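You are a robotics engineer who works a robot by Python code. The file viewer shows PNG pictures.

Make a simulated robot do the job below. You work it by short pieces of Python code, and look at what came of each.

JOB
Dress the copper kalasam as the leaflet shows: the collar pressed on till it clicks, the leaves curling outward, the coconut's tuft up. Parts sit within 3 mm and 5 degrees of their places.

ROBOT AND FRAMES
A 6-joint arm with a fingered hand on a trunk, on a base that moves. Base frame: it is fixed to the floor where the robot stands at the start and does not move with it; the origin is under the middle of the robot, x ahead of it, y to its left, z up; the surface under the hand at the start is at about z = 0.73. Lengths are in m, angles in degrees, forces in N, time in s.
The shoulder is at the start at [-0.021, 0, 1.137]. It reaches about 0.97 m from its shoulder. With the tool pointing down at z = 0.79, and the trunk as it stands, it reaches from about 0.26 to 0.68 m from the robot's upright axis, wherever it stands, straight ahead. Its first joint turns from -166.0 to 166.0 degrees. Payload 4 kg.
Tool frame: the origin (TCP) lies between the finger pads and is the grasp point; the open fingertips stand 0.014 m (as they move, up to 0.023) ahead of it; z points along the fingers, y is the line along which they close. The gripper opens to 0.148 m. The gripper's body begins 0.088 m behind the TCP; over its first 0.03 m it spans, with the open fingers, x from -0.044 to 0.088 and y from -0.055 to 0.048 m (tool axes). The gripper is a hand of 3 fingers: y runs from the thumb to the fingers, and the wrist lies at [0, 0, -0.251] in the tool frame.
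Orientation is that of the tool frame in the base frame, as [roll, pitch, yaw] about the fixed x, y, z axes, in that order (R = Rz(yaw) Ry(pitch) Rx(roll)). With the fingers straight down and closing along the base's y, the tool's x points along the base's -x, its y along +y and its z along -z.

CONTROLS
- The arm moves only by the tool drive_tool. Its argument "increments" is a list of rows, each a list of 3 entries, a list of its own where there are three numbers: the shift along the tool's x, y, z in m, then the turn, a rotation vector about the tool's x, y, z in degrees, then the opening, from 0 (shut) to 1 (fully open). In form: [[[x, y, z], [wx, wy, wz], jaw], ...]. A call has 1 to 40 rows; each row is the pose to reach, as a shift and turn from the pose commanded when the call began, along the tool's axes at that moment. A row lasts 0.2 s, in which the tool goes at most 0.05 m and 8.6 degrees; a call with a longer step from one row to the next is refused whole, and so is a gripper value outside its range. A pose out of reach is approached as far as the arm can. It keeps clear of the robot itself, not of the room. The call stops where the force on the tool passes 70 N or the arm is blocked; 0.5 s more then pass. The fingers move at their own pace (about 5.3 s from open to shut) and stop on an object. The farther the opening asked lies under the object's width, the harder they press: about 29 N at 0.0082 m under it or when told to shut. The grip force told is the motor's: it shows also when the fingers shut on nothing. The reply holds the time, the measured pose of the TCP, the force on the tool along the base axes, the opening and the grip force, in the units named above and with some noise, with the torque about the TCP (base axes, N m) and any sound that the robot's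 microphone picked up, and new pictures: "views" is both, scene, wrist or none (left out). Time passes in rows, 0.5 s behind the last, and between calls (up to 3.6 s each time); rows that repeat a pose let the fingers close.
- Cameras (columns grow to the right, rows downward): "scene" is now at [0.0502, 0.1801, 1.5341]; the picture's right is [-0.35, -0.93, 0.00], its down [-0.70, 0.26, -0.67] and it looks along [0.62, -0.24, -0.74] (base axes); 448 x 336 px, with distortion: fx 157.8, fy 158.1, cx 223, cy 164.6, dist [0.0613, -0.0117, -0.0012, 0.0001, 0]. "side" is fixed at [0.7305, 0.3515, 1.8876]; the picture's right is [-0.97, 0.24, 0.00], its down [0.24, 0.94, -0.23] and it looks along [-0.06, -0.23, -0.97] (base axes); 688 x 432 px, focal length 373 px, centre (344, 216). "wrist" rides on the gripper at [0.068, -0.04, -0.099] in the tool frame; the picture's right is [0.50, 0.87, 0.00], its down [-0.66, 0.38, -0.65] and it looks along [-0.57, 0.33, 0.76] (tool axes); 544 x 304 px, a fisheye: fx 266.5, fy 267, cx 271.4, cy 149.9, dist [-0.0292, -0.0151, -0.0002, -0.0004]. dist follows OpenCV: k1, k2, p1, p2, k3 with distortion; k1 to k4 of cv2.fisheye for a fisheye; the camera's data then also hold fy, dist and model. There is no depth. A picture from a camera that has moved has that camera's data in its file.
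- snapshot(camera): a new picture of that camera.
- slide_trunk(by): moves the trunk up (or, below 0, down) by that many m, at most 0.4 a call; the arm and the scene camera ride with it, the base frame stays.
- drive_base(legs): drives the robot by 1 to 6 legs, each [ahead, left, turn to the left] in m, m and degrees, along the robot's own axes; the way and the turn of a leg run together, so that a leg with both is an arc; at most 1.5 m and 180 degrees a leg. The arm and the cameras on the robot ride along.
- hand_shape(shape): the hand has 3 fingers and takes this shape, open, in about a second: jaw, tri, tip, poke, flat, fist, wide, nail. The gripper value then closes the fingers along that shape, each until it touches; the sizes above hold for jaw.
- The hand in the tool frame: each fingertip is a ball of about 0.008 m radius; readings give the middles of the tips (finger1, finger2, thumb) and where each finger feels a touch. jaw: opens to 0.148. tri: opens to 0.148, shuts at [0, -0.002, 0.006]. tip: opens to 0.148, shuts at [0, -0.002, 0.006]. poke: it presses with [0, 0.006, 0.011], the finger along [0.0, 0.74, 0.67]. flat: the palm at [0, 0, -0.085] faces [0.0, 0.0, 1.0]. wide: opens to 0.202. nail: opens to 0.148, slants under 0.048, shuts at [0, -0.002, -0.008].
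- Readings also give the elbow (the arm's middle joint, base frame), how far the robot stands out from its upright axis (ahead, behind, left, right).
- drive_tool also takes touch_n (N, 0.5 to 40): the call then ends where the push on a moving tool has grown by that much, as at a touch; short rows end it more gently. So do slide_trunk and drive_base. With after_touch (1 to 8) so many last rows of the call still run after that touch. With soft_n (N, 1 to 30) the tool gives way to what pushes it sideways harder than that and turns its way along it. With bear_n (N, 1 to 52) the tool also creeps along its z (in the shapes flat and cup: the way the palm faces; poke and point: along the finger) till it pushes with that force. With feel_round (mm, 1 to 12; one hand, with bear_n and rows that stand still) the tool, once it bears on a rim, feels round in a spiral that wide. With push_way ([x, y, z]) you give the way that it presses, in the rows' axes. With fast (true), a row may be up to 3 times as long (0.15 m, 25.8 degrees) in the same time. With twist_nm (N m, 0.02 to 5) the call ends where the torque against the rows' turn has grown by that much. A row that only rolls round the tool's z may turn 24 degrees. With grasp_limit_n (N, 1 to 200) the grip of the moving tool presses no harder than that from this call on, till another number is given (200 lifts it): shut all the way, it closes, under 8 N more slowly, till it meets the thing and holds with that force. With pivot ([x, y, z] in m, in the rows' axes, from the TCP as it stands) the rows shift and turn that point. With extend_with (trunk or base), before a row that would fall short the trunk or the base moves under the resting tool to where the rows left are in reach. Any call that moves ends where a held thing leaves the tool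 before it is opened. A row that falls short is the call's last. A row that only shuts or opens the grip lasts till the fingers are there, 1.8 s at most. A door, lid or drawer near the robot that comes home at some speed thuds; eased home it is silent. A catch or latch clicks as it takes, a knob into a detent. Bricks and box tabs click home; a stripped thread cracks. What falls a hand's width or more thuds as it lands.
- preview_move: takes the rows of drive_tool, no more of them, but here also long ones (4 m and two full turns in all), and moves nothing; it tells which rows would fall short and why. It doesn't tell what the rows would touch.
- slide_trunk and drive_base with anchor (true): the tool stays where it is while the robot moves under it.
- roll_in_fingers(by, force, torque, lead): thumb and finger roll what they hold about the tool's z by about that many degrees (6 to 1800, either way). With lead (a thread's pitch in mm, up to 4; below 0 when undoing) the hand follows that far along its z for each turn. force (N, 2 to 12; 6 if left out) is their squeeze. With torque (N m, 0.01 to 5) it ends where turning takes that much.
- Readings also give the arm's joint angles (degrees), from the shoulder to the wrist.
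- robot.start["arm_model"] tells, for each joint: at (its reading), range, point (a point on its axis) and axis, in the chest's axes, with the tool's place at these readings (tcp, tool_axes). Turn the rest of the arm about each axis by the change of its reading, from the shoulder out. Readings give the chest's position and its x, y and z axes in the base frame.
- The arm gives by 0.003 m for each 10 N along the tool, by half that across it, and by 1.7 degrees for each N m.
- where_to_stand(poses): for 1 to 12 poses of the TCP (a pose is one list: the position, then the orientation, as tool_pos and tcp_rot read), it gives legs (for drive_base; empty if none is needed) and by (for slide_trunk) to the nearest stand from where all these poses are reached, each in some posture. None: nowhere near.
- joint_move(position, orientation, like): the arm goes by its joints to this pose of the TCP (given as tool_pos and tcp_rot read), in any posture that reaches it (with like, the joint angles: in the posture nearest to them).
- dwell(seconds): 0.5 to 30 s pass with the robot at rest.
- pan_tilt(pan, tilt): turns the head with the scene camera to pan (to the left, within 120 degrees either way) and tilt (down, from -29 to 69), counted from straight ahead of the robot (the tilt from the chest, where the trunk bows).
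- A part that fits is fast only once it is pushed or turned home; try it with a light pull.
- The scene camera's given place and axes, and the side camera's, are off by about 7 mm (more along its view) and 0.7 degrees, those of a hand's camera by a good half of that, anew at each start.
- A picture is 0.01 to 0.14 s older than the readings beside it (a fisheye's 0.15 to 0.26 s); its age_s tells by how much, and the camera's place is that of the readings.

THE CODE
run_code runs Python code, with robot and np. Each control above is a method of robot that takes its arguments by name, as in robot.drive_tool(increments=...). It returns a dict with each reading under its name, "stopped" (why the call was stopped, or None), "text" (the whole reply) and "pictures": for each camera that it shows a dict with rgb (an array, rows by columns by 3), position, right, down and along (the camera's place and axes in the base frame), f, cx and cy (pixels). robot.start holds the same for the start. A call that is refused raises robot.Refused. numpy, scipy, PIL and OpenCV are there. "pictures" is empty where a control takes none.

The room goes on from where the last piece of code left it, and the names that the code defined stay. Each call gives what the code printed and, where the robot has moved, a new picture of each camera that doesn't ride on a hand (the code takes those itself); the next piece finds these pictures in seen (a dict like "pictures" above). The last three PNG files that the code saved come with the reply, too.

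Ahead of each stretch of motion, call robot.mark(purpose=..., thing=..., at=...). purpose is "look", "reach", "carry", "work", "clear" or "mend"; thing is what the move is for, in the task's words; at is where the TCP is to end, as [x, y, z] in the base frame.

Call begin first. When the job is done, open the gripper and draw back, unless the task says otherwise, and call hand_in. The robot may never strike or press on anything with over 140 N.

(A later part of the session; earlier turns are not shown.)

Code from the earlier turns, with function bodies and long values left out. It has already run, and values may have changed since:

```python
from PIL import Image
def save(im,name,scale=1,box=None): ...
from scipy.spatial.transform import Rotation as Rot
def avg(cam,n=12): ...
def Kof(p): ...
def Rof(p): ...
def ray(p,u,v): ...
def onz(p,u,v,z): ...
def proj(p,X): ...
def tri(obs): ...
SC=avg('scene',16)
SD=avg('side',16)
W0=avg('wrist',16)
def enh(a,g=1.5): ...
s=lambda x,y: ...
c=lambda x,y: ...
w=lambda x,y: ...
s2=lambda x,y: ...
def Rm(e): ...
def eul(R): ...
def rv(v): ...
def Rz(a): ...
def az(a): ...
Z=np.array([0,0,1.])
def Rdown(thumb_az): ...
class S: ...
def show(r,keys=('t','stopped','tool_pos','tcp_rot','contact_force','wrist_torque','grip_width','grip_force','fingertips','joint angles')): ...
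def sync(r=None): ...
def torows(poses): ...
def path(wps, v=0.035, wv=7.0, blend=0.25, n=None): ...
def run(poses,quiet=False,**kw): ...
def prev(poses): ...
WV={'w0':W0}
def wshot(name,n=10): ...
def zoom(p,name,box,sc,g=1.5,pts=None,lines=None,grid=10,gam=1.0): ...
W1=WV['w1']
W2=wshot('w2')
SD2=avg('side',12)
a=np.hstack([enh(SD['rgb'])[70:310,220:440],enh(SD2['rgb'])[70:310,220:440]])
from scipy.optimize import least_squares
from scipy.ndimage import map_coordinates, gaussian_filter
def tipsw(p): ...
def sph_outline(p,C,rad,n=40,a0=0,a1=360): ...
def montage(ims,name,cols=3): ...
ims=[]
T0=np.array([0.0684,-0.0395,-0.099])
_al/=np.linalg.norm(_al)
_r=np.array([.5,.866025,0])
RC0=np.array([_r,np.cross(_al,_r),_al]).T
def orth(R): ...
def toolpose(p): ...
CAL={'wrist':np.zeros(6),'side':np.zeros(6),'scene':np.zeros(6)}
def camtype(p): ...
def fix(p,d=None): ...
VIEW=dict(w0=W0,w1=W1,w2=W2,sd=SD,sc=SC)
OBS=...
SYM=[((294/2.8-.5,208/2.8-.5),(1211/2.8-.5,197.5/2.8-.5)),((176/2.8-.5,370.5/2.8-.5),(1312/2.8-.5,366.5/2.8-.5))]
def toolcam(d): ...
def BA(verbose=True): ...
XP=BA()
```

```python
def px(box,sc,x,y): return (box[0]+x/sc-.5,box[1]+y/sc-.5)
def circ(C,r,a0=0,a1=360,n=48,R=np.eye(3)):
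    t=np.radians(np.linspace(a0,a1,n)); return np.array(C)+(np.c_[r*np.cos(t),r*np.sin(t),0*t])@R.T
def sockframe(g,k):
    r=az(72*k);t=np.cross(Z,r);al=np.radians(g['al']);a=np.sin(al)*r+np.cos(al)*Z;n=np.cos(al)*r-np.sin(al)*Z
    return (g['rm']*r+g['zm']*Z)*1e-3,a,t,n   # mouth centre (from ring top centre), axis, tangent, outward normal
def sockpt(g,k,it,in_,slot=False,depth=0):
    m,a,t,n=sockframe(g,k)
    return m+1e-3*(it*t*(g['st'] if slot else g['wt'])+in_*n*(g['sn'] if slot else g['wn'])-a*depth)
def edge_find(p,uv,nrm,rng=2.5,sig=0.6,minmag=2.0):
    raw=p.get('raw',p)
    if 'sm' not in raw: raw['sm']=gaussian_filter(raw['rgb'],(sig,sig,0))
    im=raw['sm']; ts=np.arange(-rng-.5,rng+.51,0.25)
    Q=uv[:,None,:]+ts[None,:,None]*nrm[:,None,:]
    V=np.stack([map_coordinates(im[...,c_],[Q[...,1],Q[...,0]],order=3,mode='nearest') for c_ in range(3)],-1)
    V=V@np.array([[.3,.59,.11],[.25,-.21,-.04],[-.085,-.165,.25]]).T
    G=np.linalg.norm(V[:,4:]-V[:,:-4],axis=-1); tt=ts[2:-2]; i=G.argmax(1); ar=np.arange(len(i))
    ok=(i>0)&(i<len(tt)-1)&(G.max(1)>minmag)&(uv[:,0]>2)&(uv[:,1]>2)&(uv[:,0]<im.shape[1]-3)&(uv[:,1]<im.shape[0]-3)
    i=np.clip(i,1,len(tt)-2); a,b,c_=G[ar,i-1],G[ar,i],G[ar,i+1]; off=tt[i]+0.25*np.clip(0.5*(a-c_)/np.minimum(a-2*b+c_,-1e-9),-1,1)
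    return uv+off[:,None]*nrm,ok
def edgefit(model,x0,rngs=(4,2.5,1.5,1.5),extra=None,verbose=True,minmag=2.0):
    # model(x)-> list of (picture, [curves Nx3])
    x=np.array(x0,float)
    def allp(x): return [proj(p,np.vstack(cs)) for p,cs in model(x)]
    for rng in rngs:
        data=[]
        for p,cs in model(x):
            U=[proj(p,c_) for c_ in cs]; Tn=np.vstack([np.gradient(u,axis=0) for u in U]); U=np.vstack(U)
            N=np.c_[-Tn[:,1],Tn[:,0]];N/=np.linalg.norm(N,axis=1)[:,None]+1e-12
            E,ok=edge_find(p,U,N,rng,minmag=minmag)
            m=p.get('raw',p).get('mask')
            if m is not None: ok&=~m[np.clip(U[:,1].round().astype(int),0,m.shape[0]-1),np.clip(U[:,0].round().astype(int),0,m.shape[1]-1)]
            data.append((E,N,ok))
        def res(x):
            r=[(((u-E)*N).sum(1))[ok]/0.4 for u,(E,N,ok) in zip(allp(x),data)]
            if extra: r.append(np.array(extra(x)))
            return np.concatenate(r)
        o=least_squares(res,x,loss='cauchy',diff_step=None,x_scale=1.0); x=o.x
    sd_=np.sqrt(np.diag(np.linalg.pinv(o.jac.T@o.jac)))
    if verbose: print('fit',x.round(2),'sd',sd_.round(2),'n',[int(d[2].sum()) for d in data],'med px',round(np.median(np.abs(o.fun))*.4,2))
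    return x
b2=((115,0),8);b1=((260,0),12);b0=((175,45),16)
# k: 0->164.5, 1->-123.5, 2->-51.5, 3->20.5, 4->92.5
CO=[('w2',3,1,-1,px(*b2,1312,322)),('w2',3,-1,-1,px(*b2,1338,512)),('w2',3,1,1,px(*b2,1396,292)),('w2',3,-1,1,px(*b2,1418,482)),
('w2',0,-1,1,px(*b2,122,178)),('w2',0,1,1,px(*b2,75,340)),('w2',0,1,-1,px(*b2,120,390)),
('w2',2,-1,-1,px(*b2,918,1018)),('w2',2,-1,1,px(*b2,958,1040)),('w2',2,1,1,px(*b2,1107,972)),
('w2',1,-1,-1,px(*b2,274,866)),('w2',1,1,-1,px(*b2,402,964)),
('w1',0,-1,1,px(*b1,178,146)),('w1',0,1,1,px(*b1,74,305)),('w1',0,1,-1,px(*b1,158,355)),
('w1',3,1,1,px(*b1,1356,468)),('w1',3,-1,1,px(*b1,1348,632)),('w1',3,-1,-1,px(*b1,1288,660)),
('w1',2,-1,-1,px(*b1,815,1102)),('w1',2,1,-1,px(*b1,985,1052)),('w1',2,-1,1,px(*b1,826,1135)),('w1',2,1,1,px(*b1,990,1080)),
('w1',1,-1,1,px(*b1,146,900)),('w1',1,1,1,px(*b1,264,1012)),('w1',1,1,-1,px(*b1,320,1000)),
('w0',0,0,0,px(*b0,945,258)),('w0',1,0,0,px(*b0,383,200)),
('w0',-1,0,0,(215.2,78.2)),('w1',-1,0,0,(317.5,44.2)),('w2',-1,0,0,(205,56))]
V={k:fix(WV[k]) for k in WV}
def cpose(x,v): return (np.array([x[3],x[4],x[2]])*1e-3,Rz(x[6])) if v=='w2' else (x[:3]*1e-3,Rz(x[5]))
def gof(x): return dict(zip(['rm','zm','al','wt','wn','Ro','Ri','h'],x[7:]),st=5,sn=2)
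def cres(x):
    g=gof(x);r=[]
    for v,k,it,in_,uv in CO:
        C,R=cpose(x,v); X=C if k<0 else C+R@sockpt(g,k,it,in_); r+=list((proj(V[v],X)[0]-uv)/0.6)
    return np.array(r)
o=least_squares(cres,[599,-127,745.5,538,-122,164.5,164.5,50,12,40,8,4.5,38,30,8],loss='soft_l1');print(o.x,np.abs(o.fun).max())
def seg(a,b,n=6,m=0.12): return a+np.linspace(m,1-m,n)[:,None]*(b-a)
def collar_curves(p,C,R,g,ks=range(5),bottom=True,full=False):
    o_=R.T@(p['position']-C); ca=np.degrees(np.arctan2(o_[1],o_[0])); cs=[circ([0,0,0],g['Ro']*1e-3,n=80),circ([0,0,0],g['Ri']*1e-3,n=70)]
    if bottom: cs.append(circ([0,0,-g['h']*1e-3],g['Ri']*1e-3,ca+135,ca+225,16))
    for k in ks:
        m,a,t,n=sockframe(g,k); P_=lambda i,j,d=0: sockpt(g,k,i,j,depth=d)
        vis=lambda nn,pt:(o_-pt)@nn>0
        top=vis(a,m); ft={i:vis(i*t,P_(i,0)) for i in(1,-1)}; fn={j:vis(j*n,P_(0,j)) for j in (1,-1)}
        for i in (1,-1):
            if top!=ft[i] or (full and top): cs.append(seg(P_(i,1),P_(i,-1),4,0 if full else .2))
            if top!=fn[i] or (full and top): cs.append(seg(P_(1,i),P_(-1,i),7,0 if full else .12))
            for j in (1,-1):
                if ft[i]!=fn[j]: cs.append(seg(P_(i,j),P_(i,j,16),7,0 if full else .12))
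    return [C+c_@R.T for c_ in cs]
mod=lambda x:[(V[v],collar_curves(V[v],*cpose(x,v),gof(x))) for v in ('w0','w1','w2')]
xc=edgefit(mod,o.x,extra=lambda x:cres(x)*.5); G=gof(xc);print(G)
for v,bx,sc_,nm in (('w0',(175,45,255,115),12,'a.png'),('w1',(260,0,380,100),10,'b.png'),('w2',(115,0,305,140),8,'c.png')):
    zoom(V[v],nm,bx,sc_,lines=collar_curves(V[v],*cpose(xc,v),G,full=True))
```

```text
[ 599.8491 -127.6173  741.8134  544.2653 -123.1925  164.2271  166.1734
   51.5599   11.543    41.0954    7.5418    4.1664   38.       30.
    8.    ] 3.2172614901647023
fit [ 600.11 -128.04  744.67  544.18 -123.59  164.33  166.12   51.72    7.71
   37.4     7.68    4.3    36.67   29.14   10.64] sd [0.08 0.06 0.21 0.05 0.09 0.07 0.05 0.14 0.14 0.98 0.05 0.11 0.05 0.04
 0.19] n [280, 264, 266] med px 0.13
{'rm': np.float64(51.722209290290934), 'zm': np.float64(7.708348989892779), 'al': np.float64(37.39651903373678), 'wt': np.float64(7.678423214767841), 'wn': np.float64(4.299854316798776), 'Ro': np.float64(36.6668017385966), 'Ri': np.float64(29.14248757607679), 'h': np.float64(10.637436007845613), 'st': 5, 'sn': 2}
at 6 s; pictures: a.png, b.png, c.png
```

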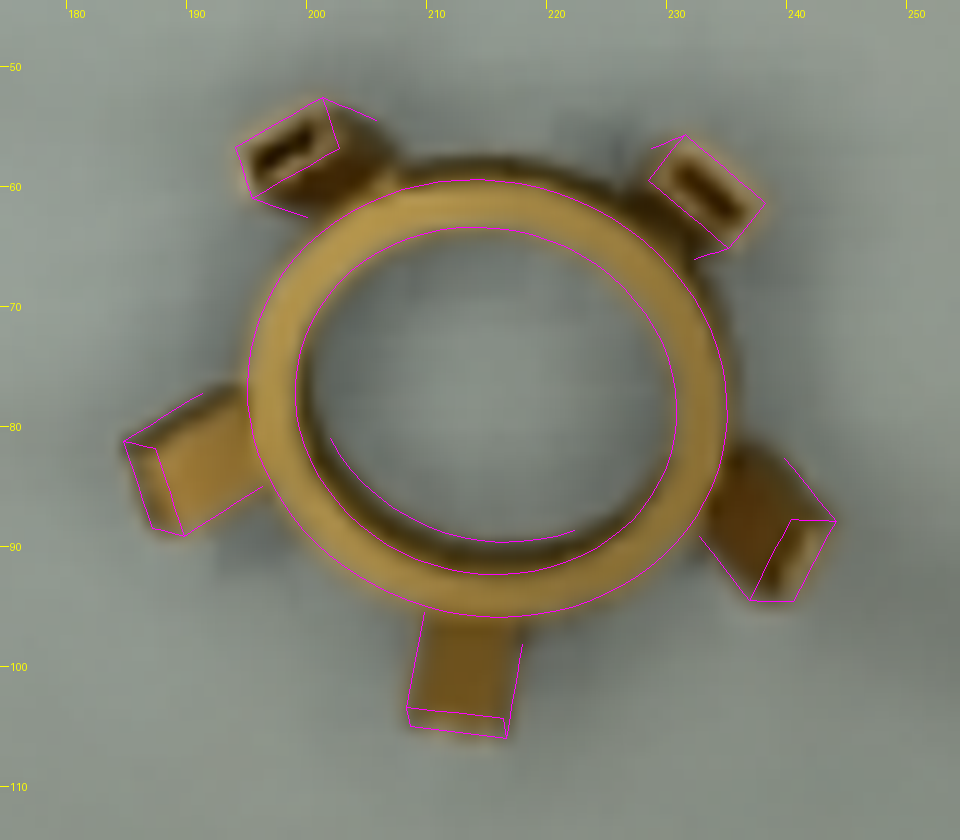

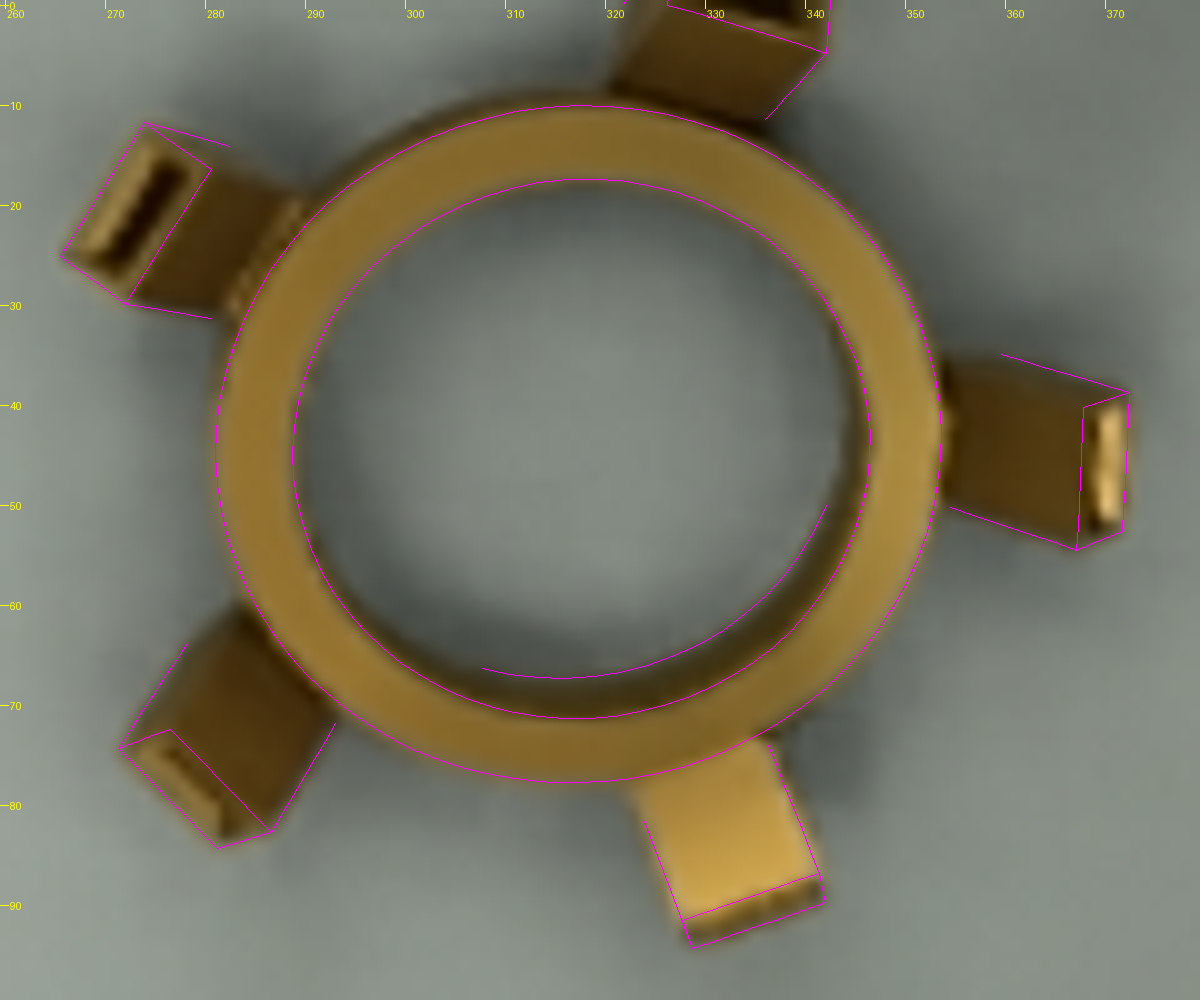

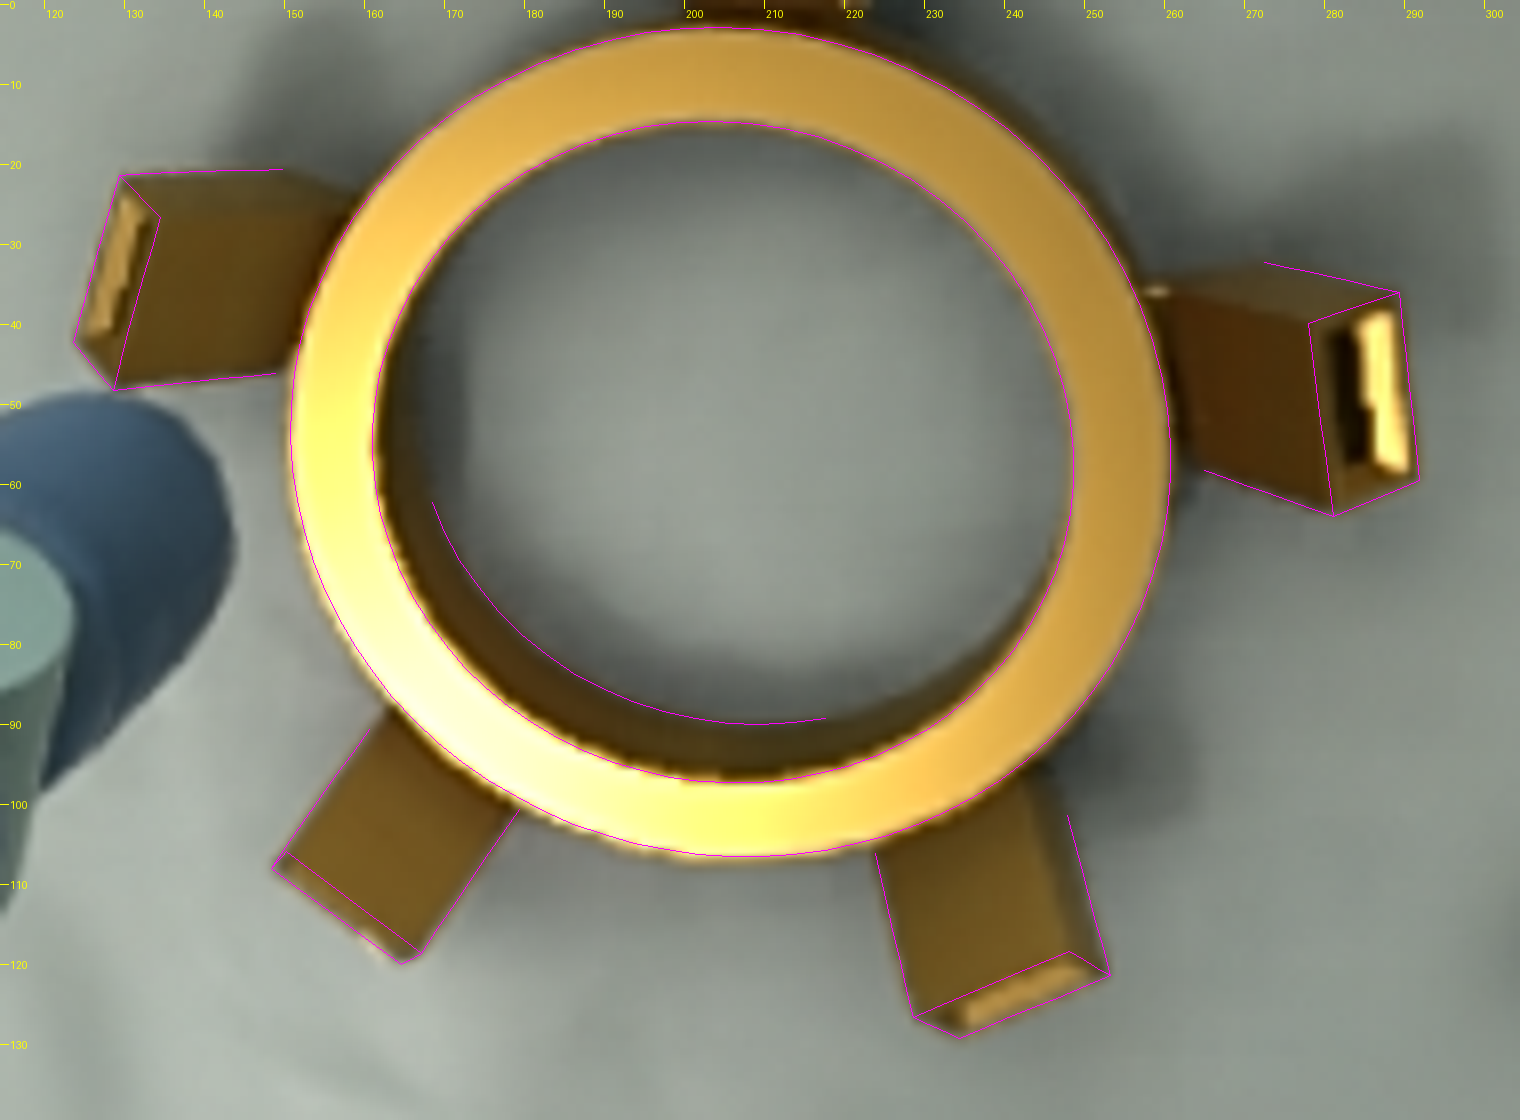

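```python
ex=XP['B']-XP['A'];ex[2]=0;Lr=np.linalg.norm(ex);ex/=Lr;ey=np.cross(Z,ex);Wr=(XP['A']-XP['C'])@ey
RK=(XP['A']+XP['B'])/2-ey*Wr/2;print(RK,Lr,Wr,np.degrees(np.arctan2(ex[1],ex[0])))
def onplane(p,u,v,P0,n):
    d=ray(p,u,v);o=p['position'];return o+d*((P0-o)@n)/(d@n)
for q in [(762,440),(752,475),(738,535),(715,600),(680,680),(640,745),(590,815),(530,890),(467,950)]:
    X=onplane(V['w2'],*px((95,140),6,*q),RK,ey)-RK; print(round(X@ex*1e3,1),round(X[2]*1e3,1))
print()
for q in [(430,290),(408,360),(385,440),(345,540),(300,620),(240,695),(170,780),(97,848)]:
    X=onplane(V['w1'],*px((220,125),10,*q),RK,ey)-RK; print(round(X@ex*1e3,1),round(X[2]*1e3,1))
for k in ('t1','t3','t4','t5','h3a','h3b','h4a','h4b'): X=XP[k]-RK; print(k,np.round(np.array([X@ex,X@ey,X[2]])*1e3,1))
for a,b in [((735,412),(402,218)),((802,425),(495,240))]:
    X,e=tri([(V['w2'],*px((95,140),6,*a)),(V['w1'],*px((220,125),10,*b))]);X=X-RK;print(np.round(np.array([X@ex,X@ey,X[2]])*1e3,1),e)
ims=[]
for k in ('w0','w1'):
    p=V[k];tp,tR=toolpose(p)
    for T in np.array(p['r']['fingertips'])@tR.T+tp:
        u,v=proj(p,T)[0].astype(int)
        ims.append(zoom(p,None,(u-30,v-30,u+30,v+30),8,lines=[sph_outline(p,T,0.008)]))
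montage(ims,'a.png')
tc=toolcam(CAL['wrist'])
for (l,r_) in SYM:
    print(onplane(tc,*l,np.zeros(3)+[0.009,0,0],np.array([1,0,0.])),Rz(-120)@onplane(tc,*r_,0.009*az(-60),az(120)))
```

```text
[ 0.5777 -0.2697  0.7418] 0.25555764460035063 0.039081601963637275 -5.518927531586903
-0.6 11.7
-1.4 18.8
-2.3 30.5
-4.5 42.8
-8.0 57.5
-12.4 69.3
-18.0 81.7
-24.5 94.9
-31.6 105.7

0.2 14.7
-2.3 27.9
-4.7 41.9
-8.8 58.6
-13.2 71.4
-19.0 83.3
-25.3 96.0
-31.7 106.0
t1 [ 77.5  -0.6 106.1]
t3 [-31.7  -0.6 105.5]
t4 [-86.5  -0.6 106. ]
t5 [-141.2    1.1  106.8]
h3a [-5.7  8.1  0.2]
h3b [5.3 9.4 1.1]
h4a [-60.1   7.7   0.1]
h4b [-49.2   8.4   0. ]
[-6.5  9.2 14.1] [array([0.1, 0. ]), array([-0., -0.])]
[ 4.5 10.1 14.4] [array([0.4, 0.3]), array([-0.3, -0.2])]
[ 0.009  -0.0724 -0.019 ] [-0.009  -0.0748 -0.0192]
[ 0.009  -0.0692 -0.0517] [-0.009  -0.0692 -0.0516]
at 6 s; pictures: a.png
```

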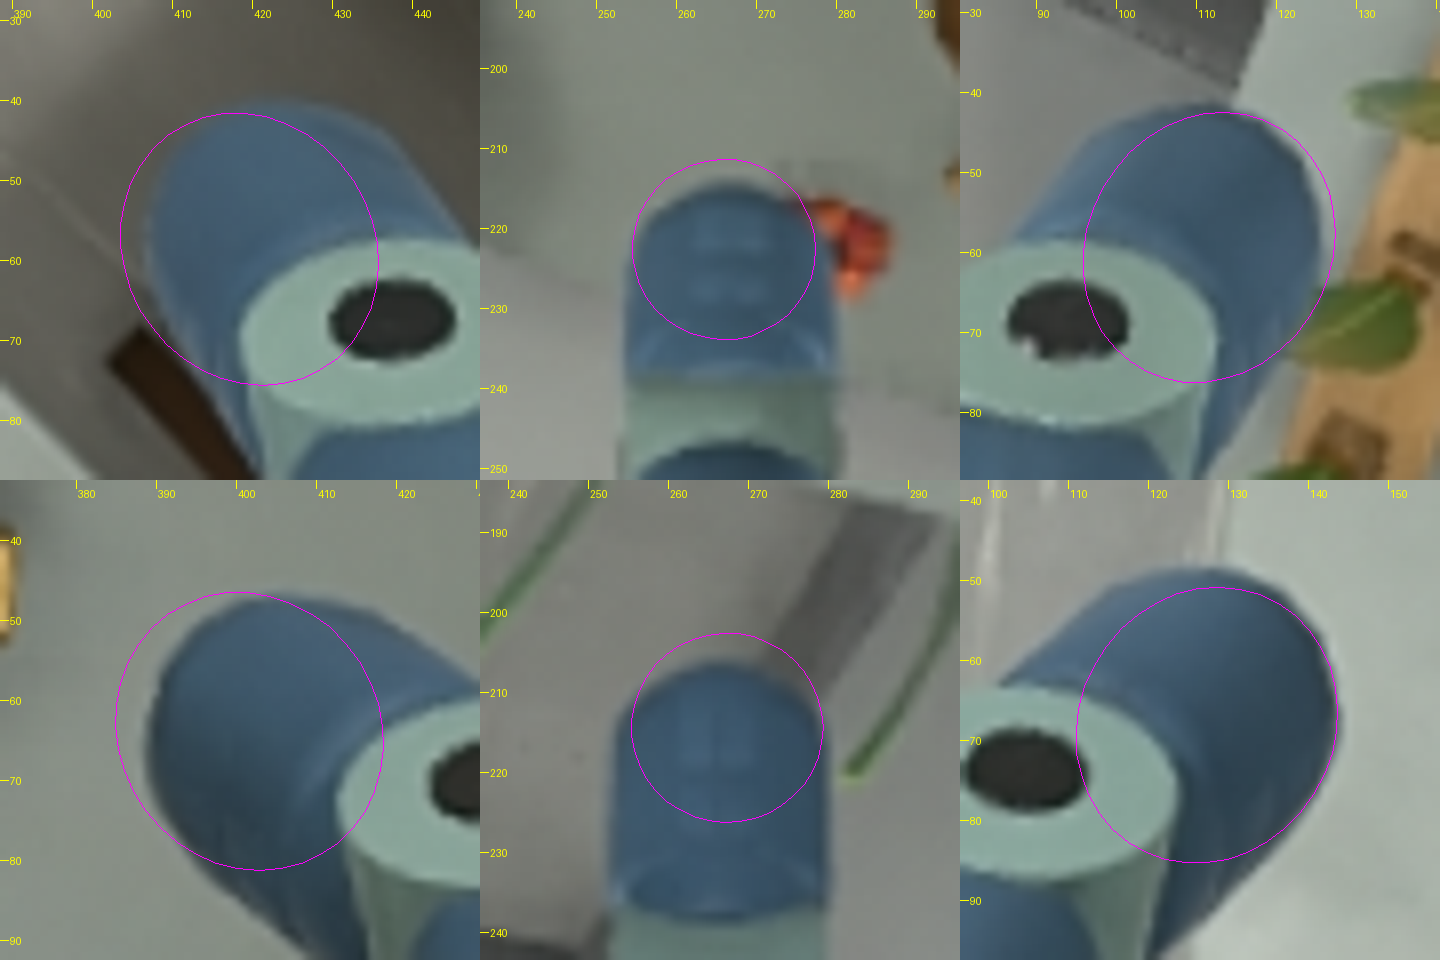

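```python
SDf=fix(SD);SCf=fix(SC)
nw=az(-5.7)
for uv in [(541/2.2,5/2.2),(563/2.2,224/2.2)]: X=onz(SDf,*uv,0.08);print('baseboard top',X,X@nw)
for uv in [(553/2.2,5/2.2),(578/2.2,222/2.2)]: X=onz(SDf,*uv,0.0);print('floor',X,X@nw)
for uv in [(230,107),(243,280),(394,86),(425,255)]: X=onz(SDf,*uv,0.734);print('table',X,X@nw)
s3=lambda x,y:(SDf,230+x/10-.5,165+y/10-.5)
print('pot',tri([s3(243,243),(V['w0'],201.8,232),(SCf,185+248/12-.5,125+122/12-.5)]))
print('leaflet',tri([(SDf,*s(566,604)[1:]),(SCf,*c(664,198)[1:]),(V['w0'],930/2.6-.5,680/2.6-.5)]))
print('sill',tri([(SDf,430/2.2,178/2.2),(SCf,720/3.2,256/3.2)]))
print('ring',onz(*s3(392,1040),0.742))
AM=robot.start['arm_model'];Q0=np.array(AM['at']);PT=np.array(AM['point']);AX=np.array(AM['axis']);RT0=orth(np.array(AM['tool_axes']).T)
def fk(q):
    R=np.eye(3);t=np.zeros(3);pts=[];Rs=[]
    for i in range(7):
        pts.append(R@PT[i]+t)
        if i!=2:
            Ri=rv(AX[i]/np.linalg.norm(AX[i])*(q[i]-Q0[i])); t=t+R@(PT[i]-Ri@PT[i]); R=R@Ri
        Rs.append(R)
    return R@np.array(AM['tcp'])+t,R@RT0,np.array(pts),Rs
_,RZ0,_p,_=fk(np.zeros(7));print(RZ0,_p)
L1=np.linalg.norm(_p[3]-_p[1]);L2=np.linalg.norm(_p[5]-_p[3]);o1=np.degrees(np.arctan2(*(_p[3]-_p[1])[[0,2]]));o2=np.degrees(np.arctan2(*(_p[5]-_p[3])[[0,2]]))
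CHR=orth(np.array(robot.start['chest axes']).T)
def chest(st,dz=0): return np.array([st[0],st[1],0])+Rz(st[2])@[-0.0505,-0.0017,1.1412+dz],Rz(st[2])@CHR
def _ry(a): a=np.radians(a);return np.array([[np.cos(a),0,np.sin(a)],[0,1,0],[-np.sin(a),0,np.cos(a)]])
def _rz(a): a=np.radians(a);return np.array([[np.cos(a),-np.sin(a),0],[np.sin(a),np.cos(a),0],[0,0,1]])
def ik(p,R,ch):
    cp,cR=ch; Rc=cR.T@R; Wc=cR.T@(p-0.2507*R[:,2]-cp)-PT[1]; d=np.linalg.norm(Wc)
    if d>L1+L2 or d<0.05: return None,d,None
    q1=-np.degrees(np.arctan2(Wc[1],Wc[0]));h=np.hypot(*Wc[:2]);th=np.degrees(np.arctan2(h,Wc[2]))
    a=np.degrees(np.arccos((L1**2+d*d-L2**2)/(2*L1*d)));b=np.degrees(np.arccos((L2**2+d*d-L1**2)/(2*L2*d)))
    q2=th-a-o1;q4=th+b-o2-q2
    M=(_rz(-q1)@_ry(q2+q4)).T@Rc@RZ0.T
    q5=np.degrees(np.arctan2(M[1,2],M[0,2]));q6=np.degrees(np.arccos(np.clip(M[2,2],-1,1)));q7=np.degrees(np.arctan2(M[2,1],-M[2,0]))
    E=cp+cR@(PT[1]+_rz(-q1)@_ry(th-a)@[0,0,L1])
    return np.array([q1,q2,0,q4,q5,q6,q7]),d,E
print(ik(*toolpose(W2),chest([0,0,0])),S.r['joint angles'],L1,L2)
```

```text
baseboard top [ 0.8709 -1.417   0.08  ] 1.0073256427110644
baseboard top [ 0.9376 -0.7808  0.08  ] 1.0105352740625009
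floor [ 0.8454 -1.4872  0.    ] 0.9889317388083604
floor [ 0.9087 -0.8271  0.    ] 0.9863343067753773
table [ 0.9518 -0.3728  0.734 ] 0.9841251602743327
table [1.0172 0.2124 0.734 ] 0.9910599758643771
table [ 0.3875 -0.3109  0.734 ] 0.4165073181325073
table [0.4554 0.2759 0.734 ] 0.42570879862925454
pot (array([ 0.9073, -0.0202,  0.8603]), [array([-0.1, -0.1]), array([-0.3,  0.4]), array([-0. ,  0.2])])
leaflet (array([0.6443, 0.1736, 0.9979]), [array([ 0. , -0.4]), array([-0.3,  0. ]), array([-0.2, -0.2])])
sill (array([ 0.9267, -0.1706,  1.1785]), [array([0.1, 0.4]), array([ 0.1, -0.1])])
ring [0.9324 0.1986 0.742 ]
[[ 0.     -1.      0.0001]
 [ 1.      0.      0.0001]
 [-0.0001  0.0001  1.    ]] [[ 0.03    0.     -0.1675]
 [ 0.03    0.      0.    ]
 [ 0.03    0.      0.1124]
 [ 0.068   0.      0.3744]
 [ 0.0301 -0.      0.485 ]
 [ 0.0301 -0.      0.7201]
 [ 0.0301  0.      0.7901]]
(array([11.7046, 56.1535,  0.    , 72.4053,  2.0012, 44.7173,  2.4446]), np.float64(0.6261873872983418), array([ 0.3234, -0.0691,  1.2743])) [11.9, 56.3, 0.0, 72.1, 2.2, 45.1, 2.2] 0.37635702464548204 0.3477173425275725
at 6 s; pictures: none, as the robot has not moved
```

```python
def leafR(a,n,beta,flip):
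    # a: blade direction at the grip, n: outward (concave side) normal; flip=+1: thumb on the concave side
    y=-flip*n; z0=-a; x0=np.cross(y,z0); b=np.radians(beta)
    z=np.cos(b)*z0-np.sin(b)*x0; return np.array([np.cross(y,z),y,z]).T
HS=np.array([[0,0,-.115,.055],[0,0,-.17,.04],[0,0,-.251,.06],[.072,-.042,-.108,.028],[0,-.035,-.05,.013],[.03,.018,-.05,.013],[-.03,.018,-.05,.013]])
def clear(p,R,E,st,pot,potin=False):
    C=HS[:,:3]@R.T+p; r=HS[:,3]
    C=np.vstack([C,[C[2]+(E-C[2])*t for t in(.25,.5,.75,1)]]); r=np.r_[r,.05,.055,.06,.07]
    d={'wall':(1.01-C@nw-r).min()}
    Lf=np.array([[0.644+.1*t-.155*u,0.174+t,0.998-.25*u] for t in np.linspace(0,.4,11) for u in np.linspace(0,1,7)])
    d['leaflet']=(np.linalg.norm(C[:,None]-Lf,axis=2).min(1)-r).min()
    Ob=np.array([[.694,.102,.80,.04],[.694,.102,.85,.012],[.59,-.025,.82,.02],[.48,-.015,.82,.02],[.6,.11,.82,.02],[.49,.12,.82,.02],[st[0]-.06,st[1],.80,.18],[st[0]-.02,st[1],1.13,.1],[st[0]-.03,st[1],1.0,.09]]+([[pot[0],pot[1],.80,.065],[pot[0],pot[1],.84,.06]] if potin else []))
    d['obj']=(np.linalg.norm(C[:7,None]-Ob[:,:3],axis=2)-Ob[:,3]-r[:7,None]).min()
    return d
def okq(q,d): return q is not None and d<0.70 and q[3]<143 and q[5]<108 and q[5]>15 and abs(q[4])<155 and abs(q[6])<165
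def insposes(pot,phi,beta,flip):
    al=np.radians(48);r=az(phi);a=np.sin(al)*r+np.cos(al)*Z;n=np.cos(al)*r-np.sin(al)*Z;R=leafR(a,n,beta,flip)
    a0=.607*r+.794*Z; p=np.array([*pot,.868])+.052*r+a0*.04+n*.004
    return [(p,R),(p+a0*.035,R),(p-R[:,2]*.06,R)]
def best(pot,phi,st):
    ch=chest(st)
    for beta in (0,10,20,30,40,50):
        for flip in (1,-1):
            good=True
            for p,R in insposes(pot,phi,beta,flip):
                q,d,E=ik(p,R,ch)
                if not okq(q,d) or min(clear(p,R,E,st,pot).values())<0.02: good=False;break
            if good: return beta,flip
    return 99,0
import time;t0=time.time();out=[]
for st in [(0.24,-0.06,-6),(0.24,0.0,-6),(0.25,0.06,-6),(0.275,0.12,-6),(0.18,-0.04,-6)]:
    for pot in [(0.68,-0.09),(0.71,-0.09),(0.74,-0.08),(0.77,-0.06)]:
        B={phi:best(pot,phi,st) for phi in range(0,360,12)}
        for y0 in range(0,72,12):
            bs=[B[y0+72*k] for k in range(5)]; out.append((max(b[0] for b in bs),sum(b[0] for b in bs),st,pot,y0,bs))
out.sort(key=lambda o:o[:2])
for o_ in out[:25]: print(o_)
print([o_ for o_ in out if o_[2][1]==0.12][:4],time.time()-t0)
```

```text
(40, 80, (0.24, 0.0, -6), (0.68, -0.09), 12, [(40, -1), (0, 1), (30, 1), (0, 1), (10, 1)])
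(40, 100, (0.24, -0.06, -6), (0.68, -0.09), 24, [(30, -1), (20, 1), (40, 1), (0, 1), (10, 1)])
(40, 100, (0.24, -0.06, -6), (0.71, -0.09), 24, [(40, -1), (10, 1), (30, 1), (0, 1), (20, 1)])
(50, 80, (0.24, -0.06, -6), (0.68, -0.09), 12, [(50, -1), (0, 1), (30, 1), (0, -1), (0, 1)])
(50, 100, (0.24, 0.0, -6), (0.71, -0.09), 12, [(50, -1), (0, 1), (30, 1), (0, 1), (20, 1)])
(50, 100, (0.25, 0.06, -6), (0.68, -0.09), 12, [(30, -1), (0, 1), (50, -1), (0, 1), (20, 1)])
(50, 120, (0.275, 0.12, -6), (0.71, -0.09), 0, [(50, -1), (0, 1), (50, -1), (0, 1), (20, 1)])
(50, 130, (0.18, -0.04, -6), (0.68, -0.09), 24, [(50, -1), (20, 1), (30, 1), (0, 1), (30, 1)])
(99, 99, (0.24, -0.06, -6), (0.74, -0.08), 0, [(99, 0), (0, 1), (0, -1), (0, -1), (0, 1)])
(99, 99, (0.24, 0.0, -6), (0.71, -0.09), 60, [(0, 1), (0, -1), (0, -1), (0, 1), (99, 0)])
(99, 99, (0.275, 0.12, -6), (0.71, -0.09), 48, [(0, 1), (0, -1), (0, -1), (0, 1), (99, 0)])
(99, 109, (0.24, -0.06, -6), (0.71, -0.09), 0, [(99, 0), (0, 1), (10, 1), (0, -1), (0, 1)])
(99, 109, (0.24, -0.06, -6), (0.71, -0.09), 60, [(0, 1), (0, -1), (10, -1), (0, 1), (99, 0)])
(99, 109, (0.24, 0.0, -6), (0.74, -0.08), 60, [(10, -1), (0, -1), (0, -1), (0, 1), (99, 0)])
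(99, 109, (0.24, 0.0, -6), (0.77, -0.06), 60, [(10, -1), (0, -1), (0, -1), (0, 1), (99, 0)])
(99, 109, (0.25, 0.06, -6), (0.68, -0.09), 48, [(0, 1), (0, -1), (10, -1), (0, 1), (99, 0)])
(99, 109, (0.25, 0.06, -6), (0.71, -0.09), 48, [(0, 1), (0, -1), (10, -1), (0, 1), (99, 0)])
(99, 109, (0.25, 0.06, -6), (0.74, -0.08), 60, [(0, 1), (0, -1), (0, -1), (10, 1), (99, 0)])
(99, 109, (0.275, 0.12, -6), (0.77, -0.06), 60, [(0, 1), (0, -1), (0, 1), (10, 1), (99, 0)])
(99, 109, (0.18, -0.04, -6), (0.68, -0.09), 0, [(99, 0), (0, 1), (0, -1), (0, -1), (10, 1)])
(99, 109, (0.18, -0.04, -6), (0.71, -0.09), 0, [(99, 0), (0, 1), (0, -1), (0, 1), (10, 1)])
(99, 119, (0.24, -0.06, -6), (0.68, -0.09), 60, [(0, 1), (0, -1), (20, -1), (0, 1), (99, 0)])
(99, 119, (0.24, -0.06, -6), (0.74, -0.08), 60, [(10, -1), (0, -1), (10, -1), (0, 1), (99, 0)])
(99, 119, (0.24, -0.06, -6), (0.77, -0.06), 0, [(99, 0), (10, -1), (0, -1), (0, -1), (10, 1)])
(99, 119, (0.24, 0.0, -6), (0.68, -0.09), 0, [(99, 0), (0, 1), (20, 1), (0, -1), (0, 1)])
[(50, 120, (0.275, 0.12, -6), (0.71, -0.09), 0, [(50, -1), (0, 1), (50, -1), (0, 1), (20, 1)]), (99, 99, (0.275, 0.12, -6), (0.71, -0.09), 48, [(0, 1), (0, -1), (0, -1), (0, 1), (99, 0)]), (99, 109, (0.275, 0.12, -6), (0.77, -0.06), 60, [(0, 1), (0, -1), (0, 1), (10, 1), (99, 0)]), (99, 129, (0.275, 0.12, -6), (0.71, -0.09), 36, [(10, -1), (10, -1), (10, -1), (0, 1), (99, 0)])] 0.7165777683258057
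at 6 s; pictures: none, as the robot has not moved
```

```python
def best(pot,phi,st,dz=0):
    ch=chest(st,dz)
    for beta in range(0,55,5):
        for flip in (1,-1):
            good=True
            for p,R in insposes(pot,phi,beta,flip):
                q,d,E=ik(p,R,ch)
                if not okq(q,d) or min(clear(p,R,E,st,pot).values())<0.02: good=False;break
            if good: return beta,flip
    return 99,0
out=[]
for st in [(0.24,-0.06,-6),(0.245,-0.03,-6),(0.25,0.0,-6),(0.255,0.04,-6)]:
    for pot in [(0.675,-0.10),(0.675,-0.08),(0.69,-0.08),(0.675,-0.06)]:
        B={phi:best(pot,phi,st) for phi in range(0,360,6)}
        for y0 in range(0,72,6):
            bs=[B[y0+72*k] for k in range(5)]; out.append((max(b[0] for b in bs),sum(b[0] for b in bs),st,pot,y0,bs))
out.sort(key=lambda o:o[:2])
for o_ in out[:14]: print(o_)
PC=np.array([0.9073,-0.0202,0])
prof=[(0.734,.040),(0.742,.038),(0.77,.055),(0.795,.064),(0.815,.057),(0.835,.034),(0.845,.034),(0.85,.034),(0.86,.029)]
ls=[circ(PC+Z*z,r) for z,r in prof]
montage([zoom(V['w0'],None,(170,170,245,245),9,lines=ls),zoom(SDf,None,(234,168,290,224),12,lines=ls),zoom(SCf,None,(190,127,222,159),21,lines=ls),zoom(V['w1'],None,(469,30,544,130),7,lines=ls)],'a.png',2)
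```

```text
(35, 65, (0.245, -0.03, -6), (0.675, -0.1), 12, [(35, -1), (0, 1), (30, 1), (0, -1), (0, 1)])
(35, 70, (0.25, 0.0, -6), (0.675, -0.1), 12, [(30, -1), (0, 1), (35, 1), (0, 1), (5, 1)])
(35, 75, (0.24, -0.06, -6), (0.675, -0.08), 18, [(35, -1), (10, 1), (30, 1), (0, -1), (0, 1)])
(35, 75, (0.245, -0.03, -6), (0.675, -0.1), 18, [(30, -1), (5, 1), (35, 1), (0, 1), (5, 1)])
(35, 75, (0.255, 0.04, -6), (0.675, -0.1), 6, [(35, -1), (0, 1), (35, 1), (0, 1), (5, 1)])
(35, 80, (0.24, -0.06, -6), (0.675, -0.1), 18, [(35, -1), (5, 1), (35, 1), (0, 1), (5, 1)])
(35, 80, (0.245, -0.03, -6), (0.675, -0.08), 18, [(30, -1), (10, 1), (35, 1), (0, 1), (5, 1)])
(35, 80, (0.245, -0.03, -6), (0.69, -0.08), 18, [(35, -1), (5, 1), (30, 1), (0, 1), (10, 1)])
(35, 80, (0.245, -0.03, -6), (0.675, -0.06), 18, [(35, -1), (15, 1), (30, 1), (0, -1), (0, 1)])
(35, 80, (0.25, 0.0, -6), (0.69, -0.08), 18, [(30, -1), (5, 1), (35, 1), (0, 1), (10, 1)])
(35, 80, (0.25, 0.0, -6), (0.675, -0.06), 18, [(25, -1), (15, 1), (35, 1), (0, 1), (5, 1)])
(35, 90, (0.24, -0.06, -6), (0.675, -0.08), 24, [(30, -1), (20, 1), (35, 1), (0, 1), (5, 1)])
(35, 95, (0.24, -0.06, -6), (0.69, -0.08), 24, [(35, -1), (15, 1), (35, 1), (0, 1), (10, 1)])
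(35, 95, (0.24, -0.06, -6), (0.675, -0.06), 24, [(30, -1), (25, 1), (35, 1), (0, 1), (5, 1)])
at 6 s; pictures: a.png
```

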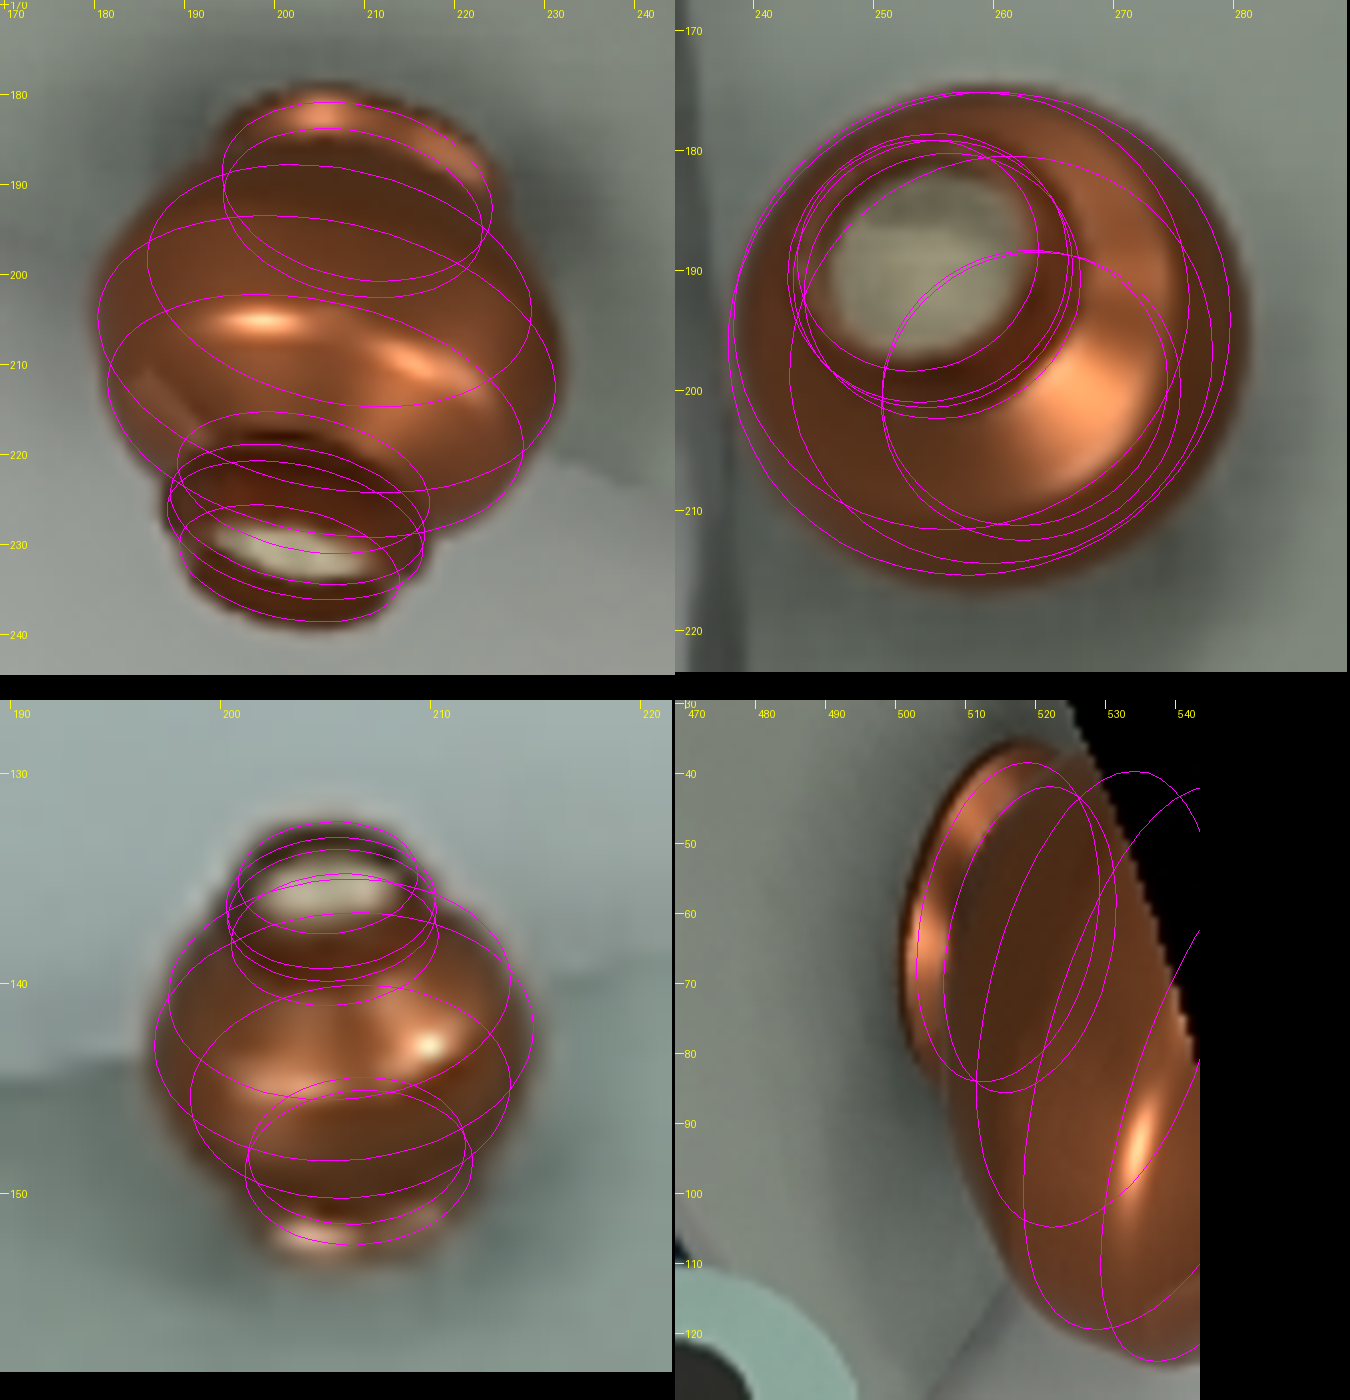

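```python
robot.mark(purpose='reach',thing='copper kalasam (pot)',at=[0.907,-0.02,0.85])
run(path([([0.595,-0.11,0.89],None,None),([0.62,-0.005,0.96],Rdown(172),0.72)]),quiet=True)
r=robot.drive_base(legs=[[0.24,-0.03,0]]); print(r['text']); sync(r)
W3=wshot('w3'); V['w3']=fix(W3); S.p,S.R=toolpose(W3); print(S.p,eul(S.R))
prof=[(0.734,.044),(0.79,.067),(0.84,.035),(0.851,.035),(0.862,.029)]
zoom(V['w3'],'a.png',(0,0,544,304),3,lines=[circ(PC+Z*z,r) for z,r in prof],pts=list(XP.values()),grid=20)
```

```text
meas-cmd mm [-1.4  0.2 -0.6] rot [-0.18  0.13 -0.4 ]
t: 9.8
tool_pos: [0.8571, -0.0386, 0.9585]
tcp_rot: [180.0, 0.1, 81.5]
contact_force: [-0.5, -0.5, 0.1]
wrist_torque: [-0.02, 0.01, 0.01]
grip_width: 0.1069
grip_force: 0.1
shape: jaw
fingertips: [[0.0531, 0.031, 0.0065], [-0.0532, 0.0312, 0.0055], [-0.0001, -0.0614, 0.0062]]
joint angles: [0.4, 44.9, 0.0, 66.3, -0.1, 61.9, 7.9]
elbow: [0.5343, -0.0321, 1.3376]
trunk travel left (down, up): [-0.285, 0.031]
robot x, y, heading: [0.2387, -0.0288, -0.1]
stands out: [0.678, 0.269, 0.355, 0.26]
chest position: [0.1887, -0.0303, 1.1409]
chest axes: [[0.9927, -0.0042, -0.1203], [0.0042, 1.0, 0.0001], [0.1203, -0.0006, 0.9927]]
head pan, tilt: [-20.8, 48.1]
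[ 0.8591 -0.0394  0.9601] [-179.9633    0.1933   81.552 ]
at 10 s; pictures: scene, side, a.png
```

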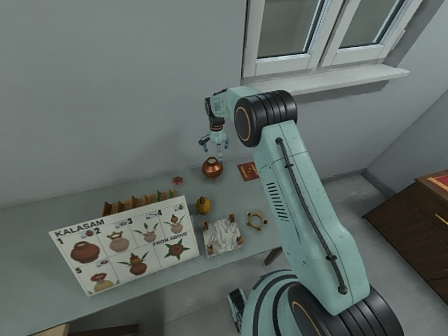

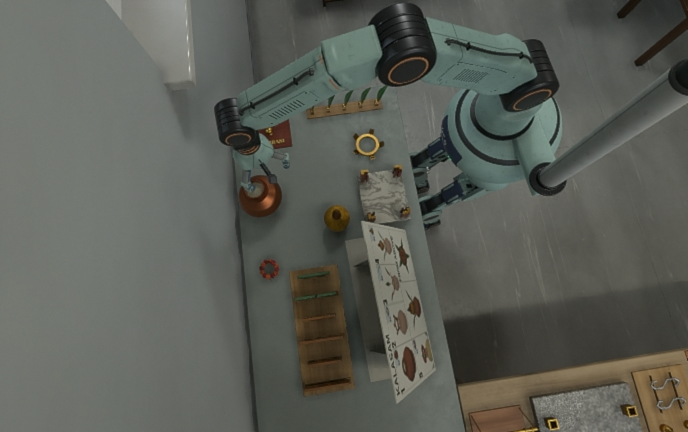

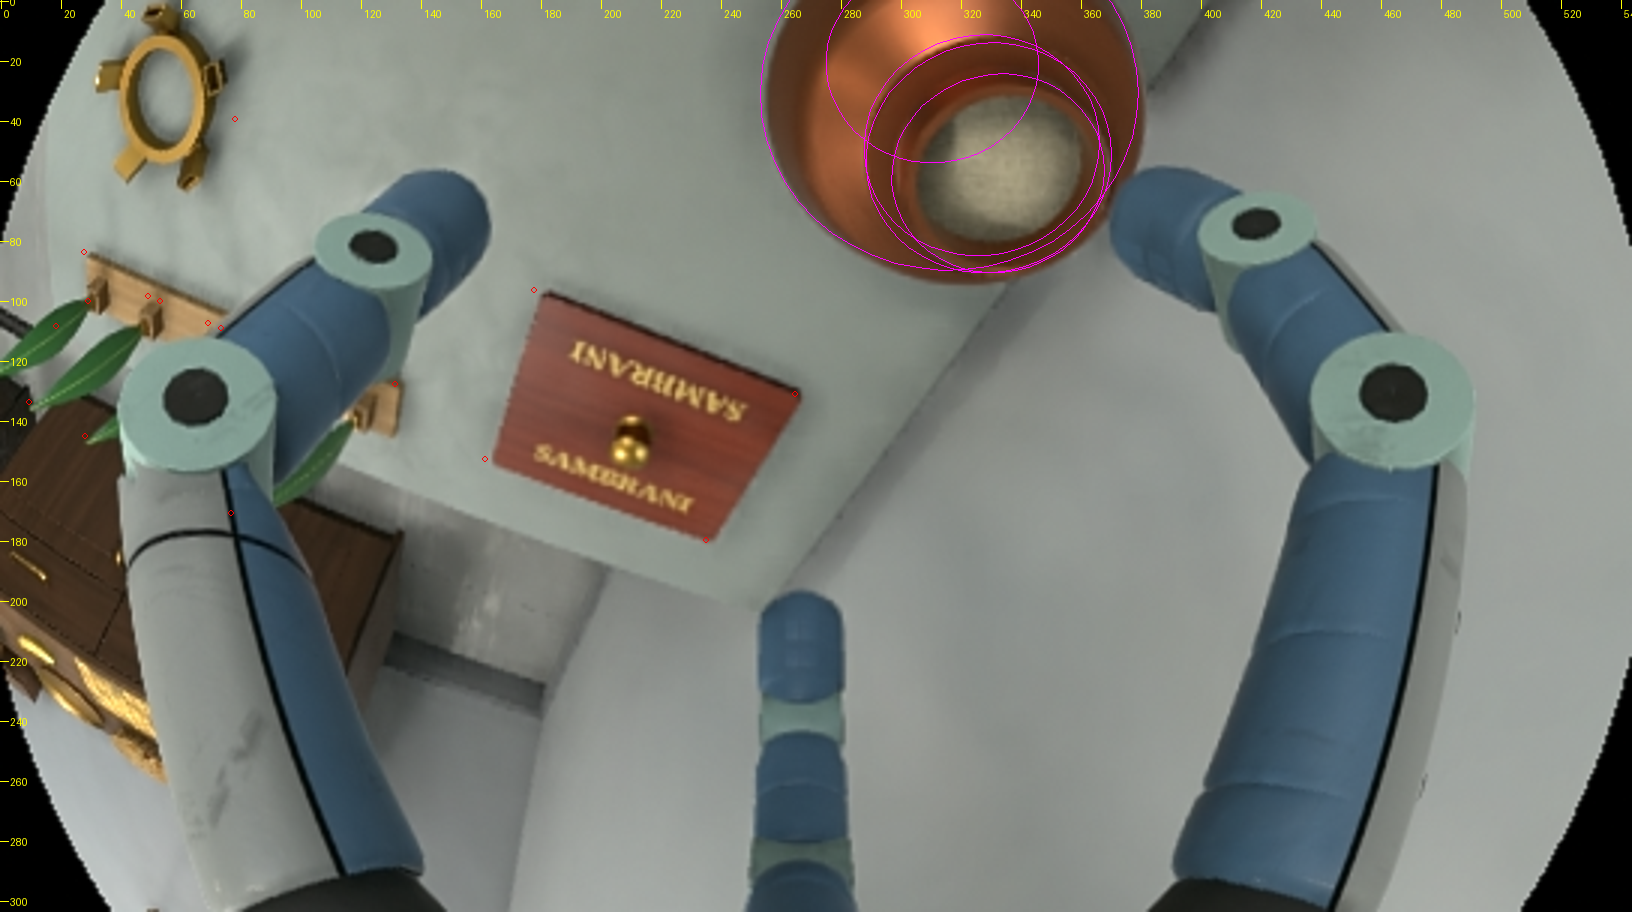

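```python
ps=path([([0.909,-0.022,0.895],Rdown(172),0.72)],v=0.03); prev(ps)
run(ps)
W4=wshot('w4'); V['w4']=fix(W4); print(toolpose(W4)[0],eul(toolpose(W4)[1]))
zoom(V['w4'],'a.png',(0,0,544,304),3,lines=[circ(PC+Z*z,r) for z,r in prof],pts=list(XP.values()),grid=20)
zoom(V['w4'],'b.png',(190,10,350,150),9,g=2.2,gam=0.8)
zoom(V['w3'],'c.png',(270,0,390,100),11,g=2.2,gam=0.8)
```

```text
every row is in reach
fingertips at the last pose, as now bent (base frame): [[0.945, 0.027, 0.888], [0.931, -0.078, 0.888], [0.847, -0.013, 0.888]]
t: 11.1
tool_pos: [0.9071, -0.0202, 0.8951]
tcp_rot: [179.9, 0.0, 82.0]
contact_force: [0.7, 0.1, 0.5]
wrist_torque: [0.01, -0.01, 0.02]
grip_width: 0.1069
grip_force: 0.1
shape: jaw
fingertips: [[0.0531, 0.031, 0.0065], [-0.0532, 0.0312, 0.0055], [-0.0001, -0.0614, 0.0062]]
joint angles: [-1.0, 59.7, 0.0, 47.4, 0.0, 65.9, 8.8]
elbow: [0.5747, -0.0237, 1.2522]
joints allow a turn about the tool's z of: [160.0, -180.0]
trunk travel left (down, up): [-0.285, 0.031]
robot x, y, heading: [0.2391, -0.0289, -0.1]
stands out: [0.727, 0.269, 0.356, 0.26]
chest position: [0.1886, -0.0302, 1.1408]
chest axes: [[0.9928, -0.0042, -0.1199], [0.0042, 1.0, 0.0], [0.1199, -0.0005, 0.9928]]
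head pan, tilt: [-20.8, 48.1]
meas-cmd mm [-1.9  1.8  0.1] rot [-0.01 -0.1   0.  ]
[ 0.9077 -0.0213  0.8949] [179.9771  -0.0505  82.0088]
at 11 s; pictures: scene, side, a.png, b.png, c.png
```

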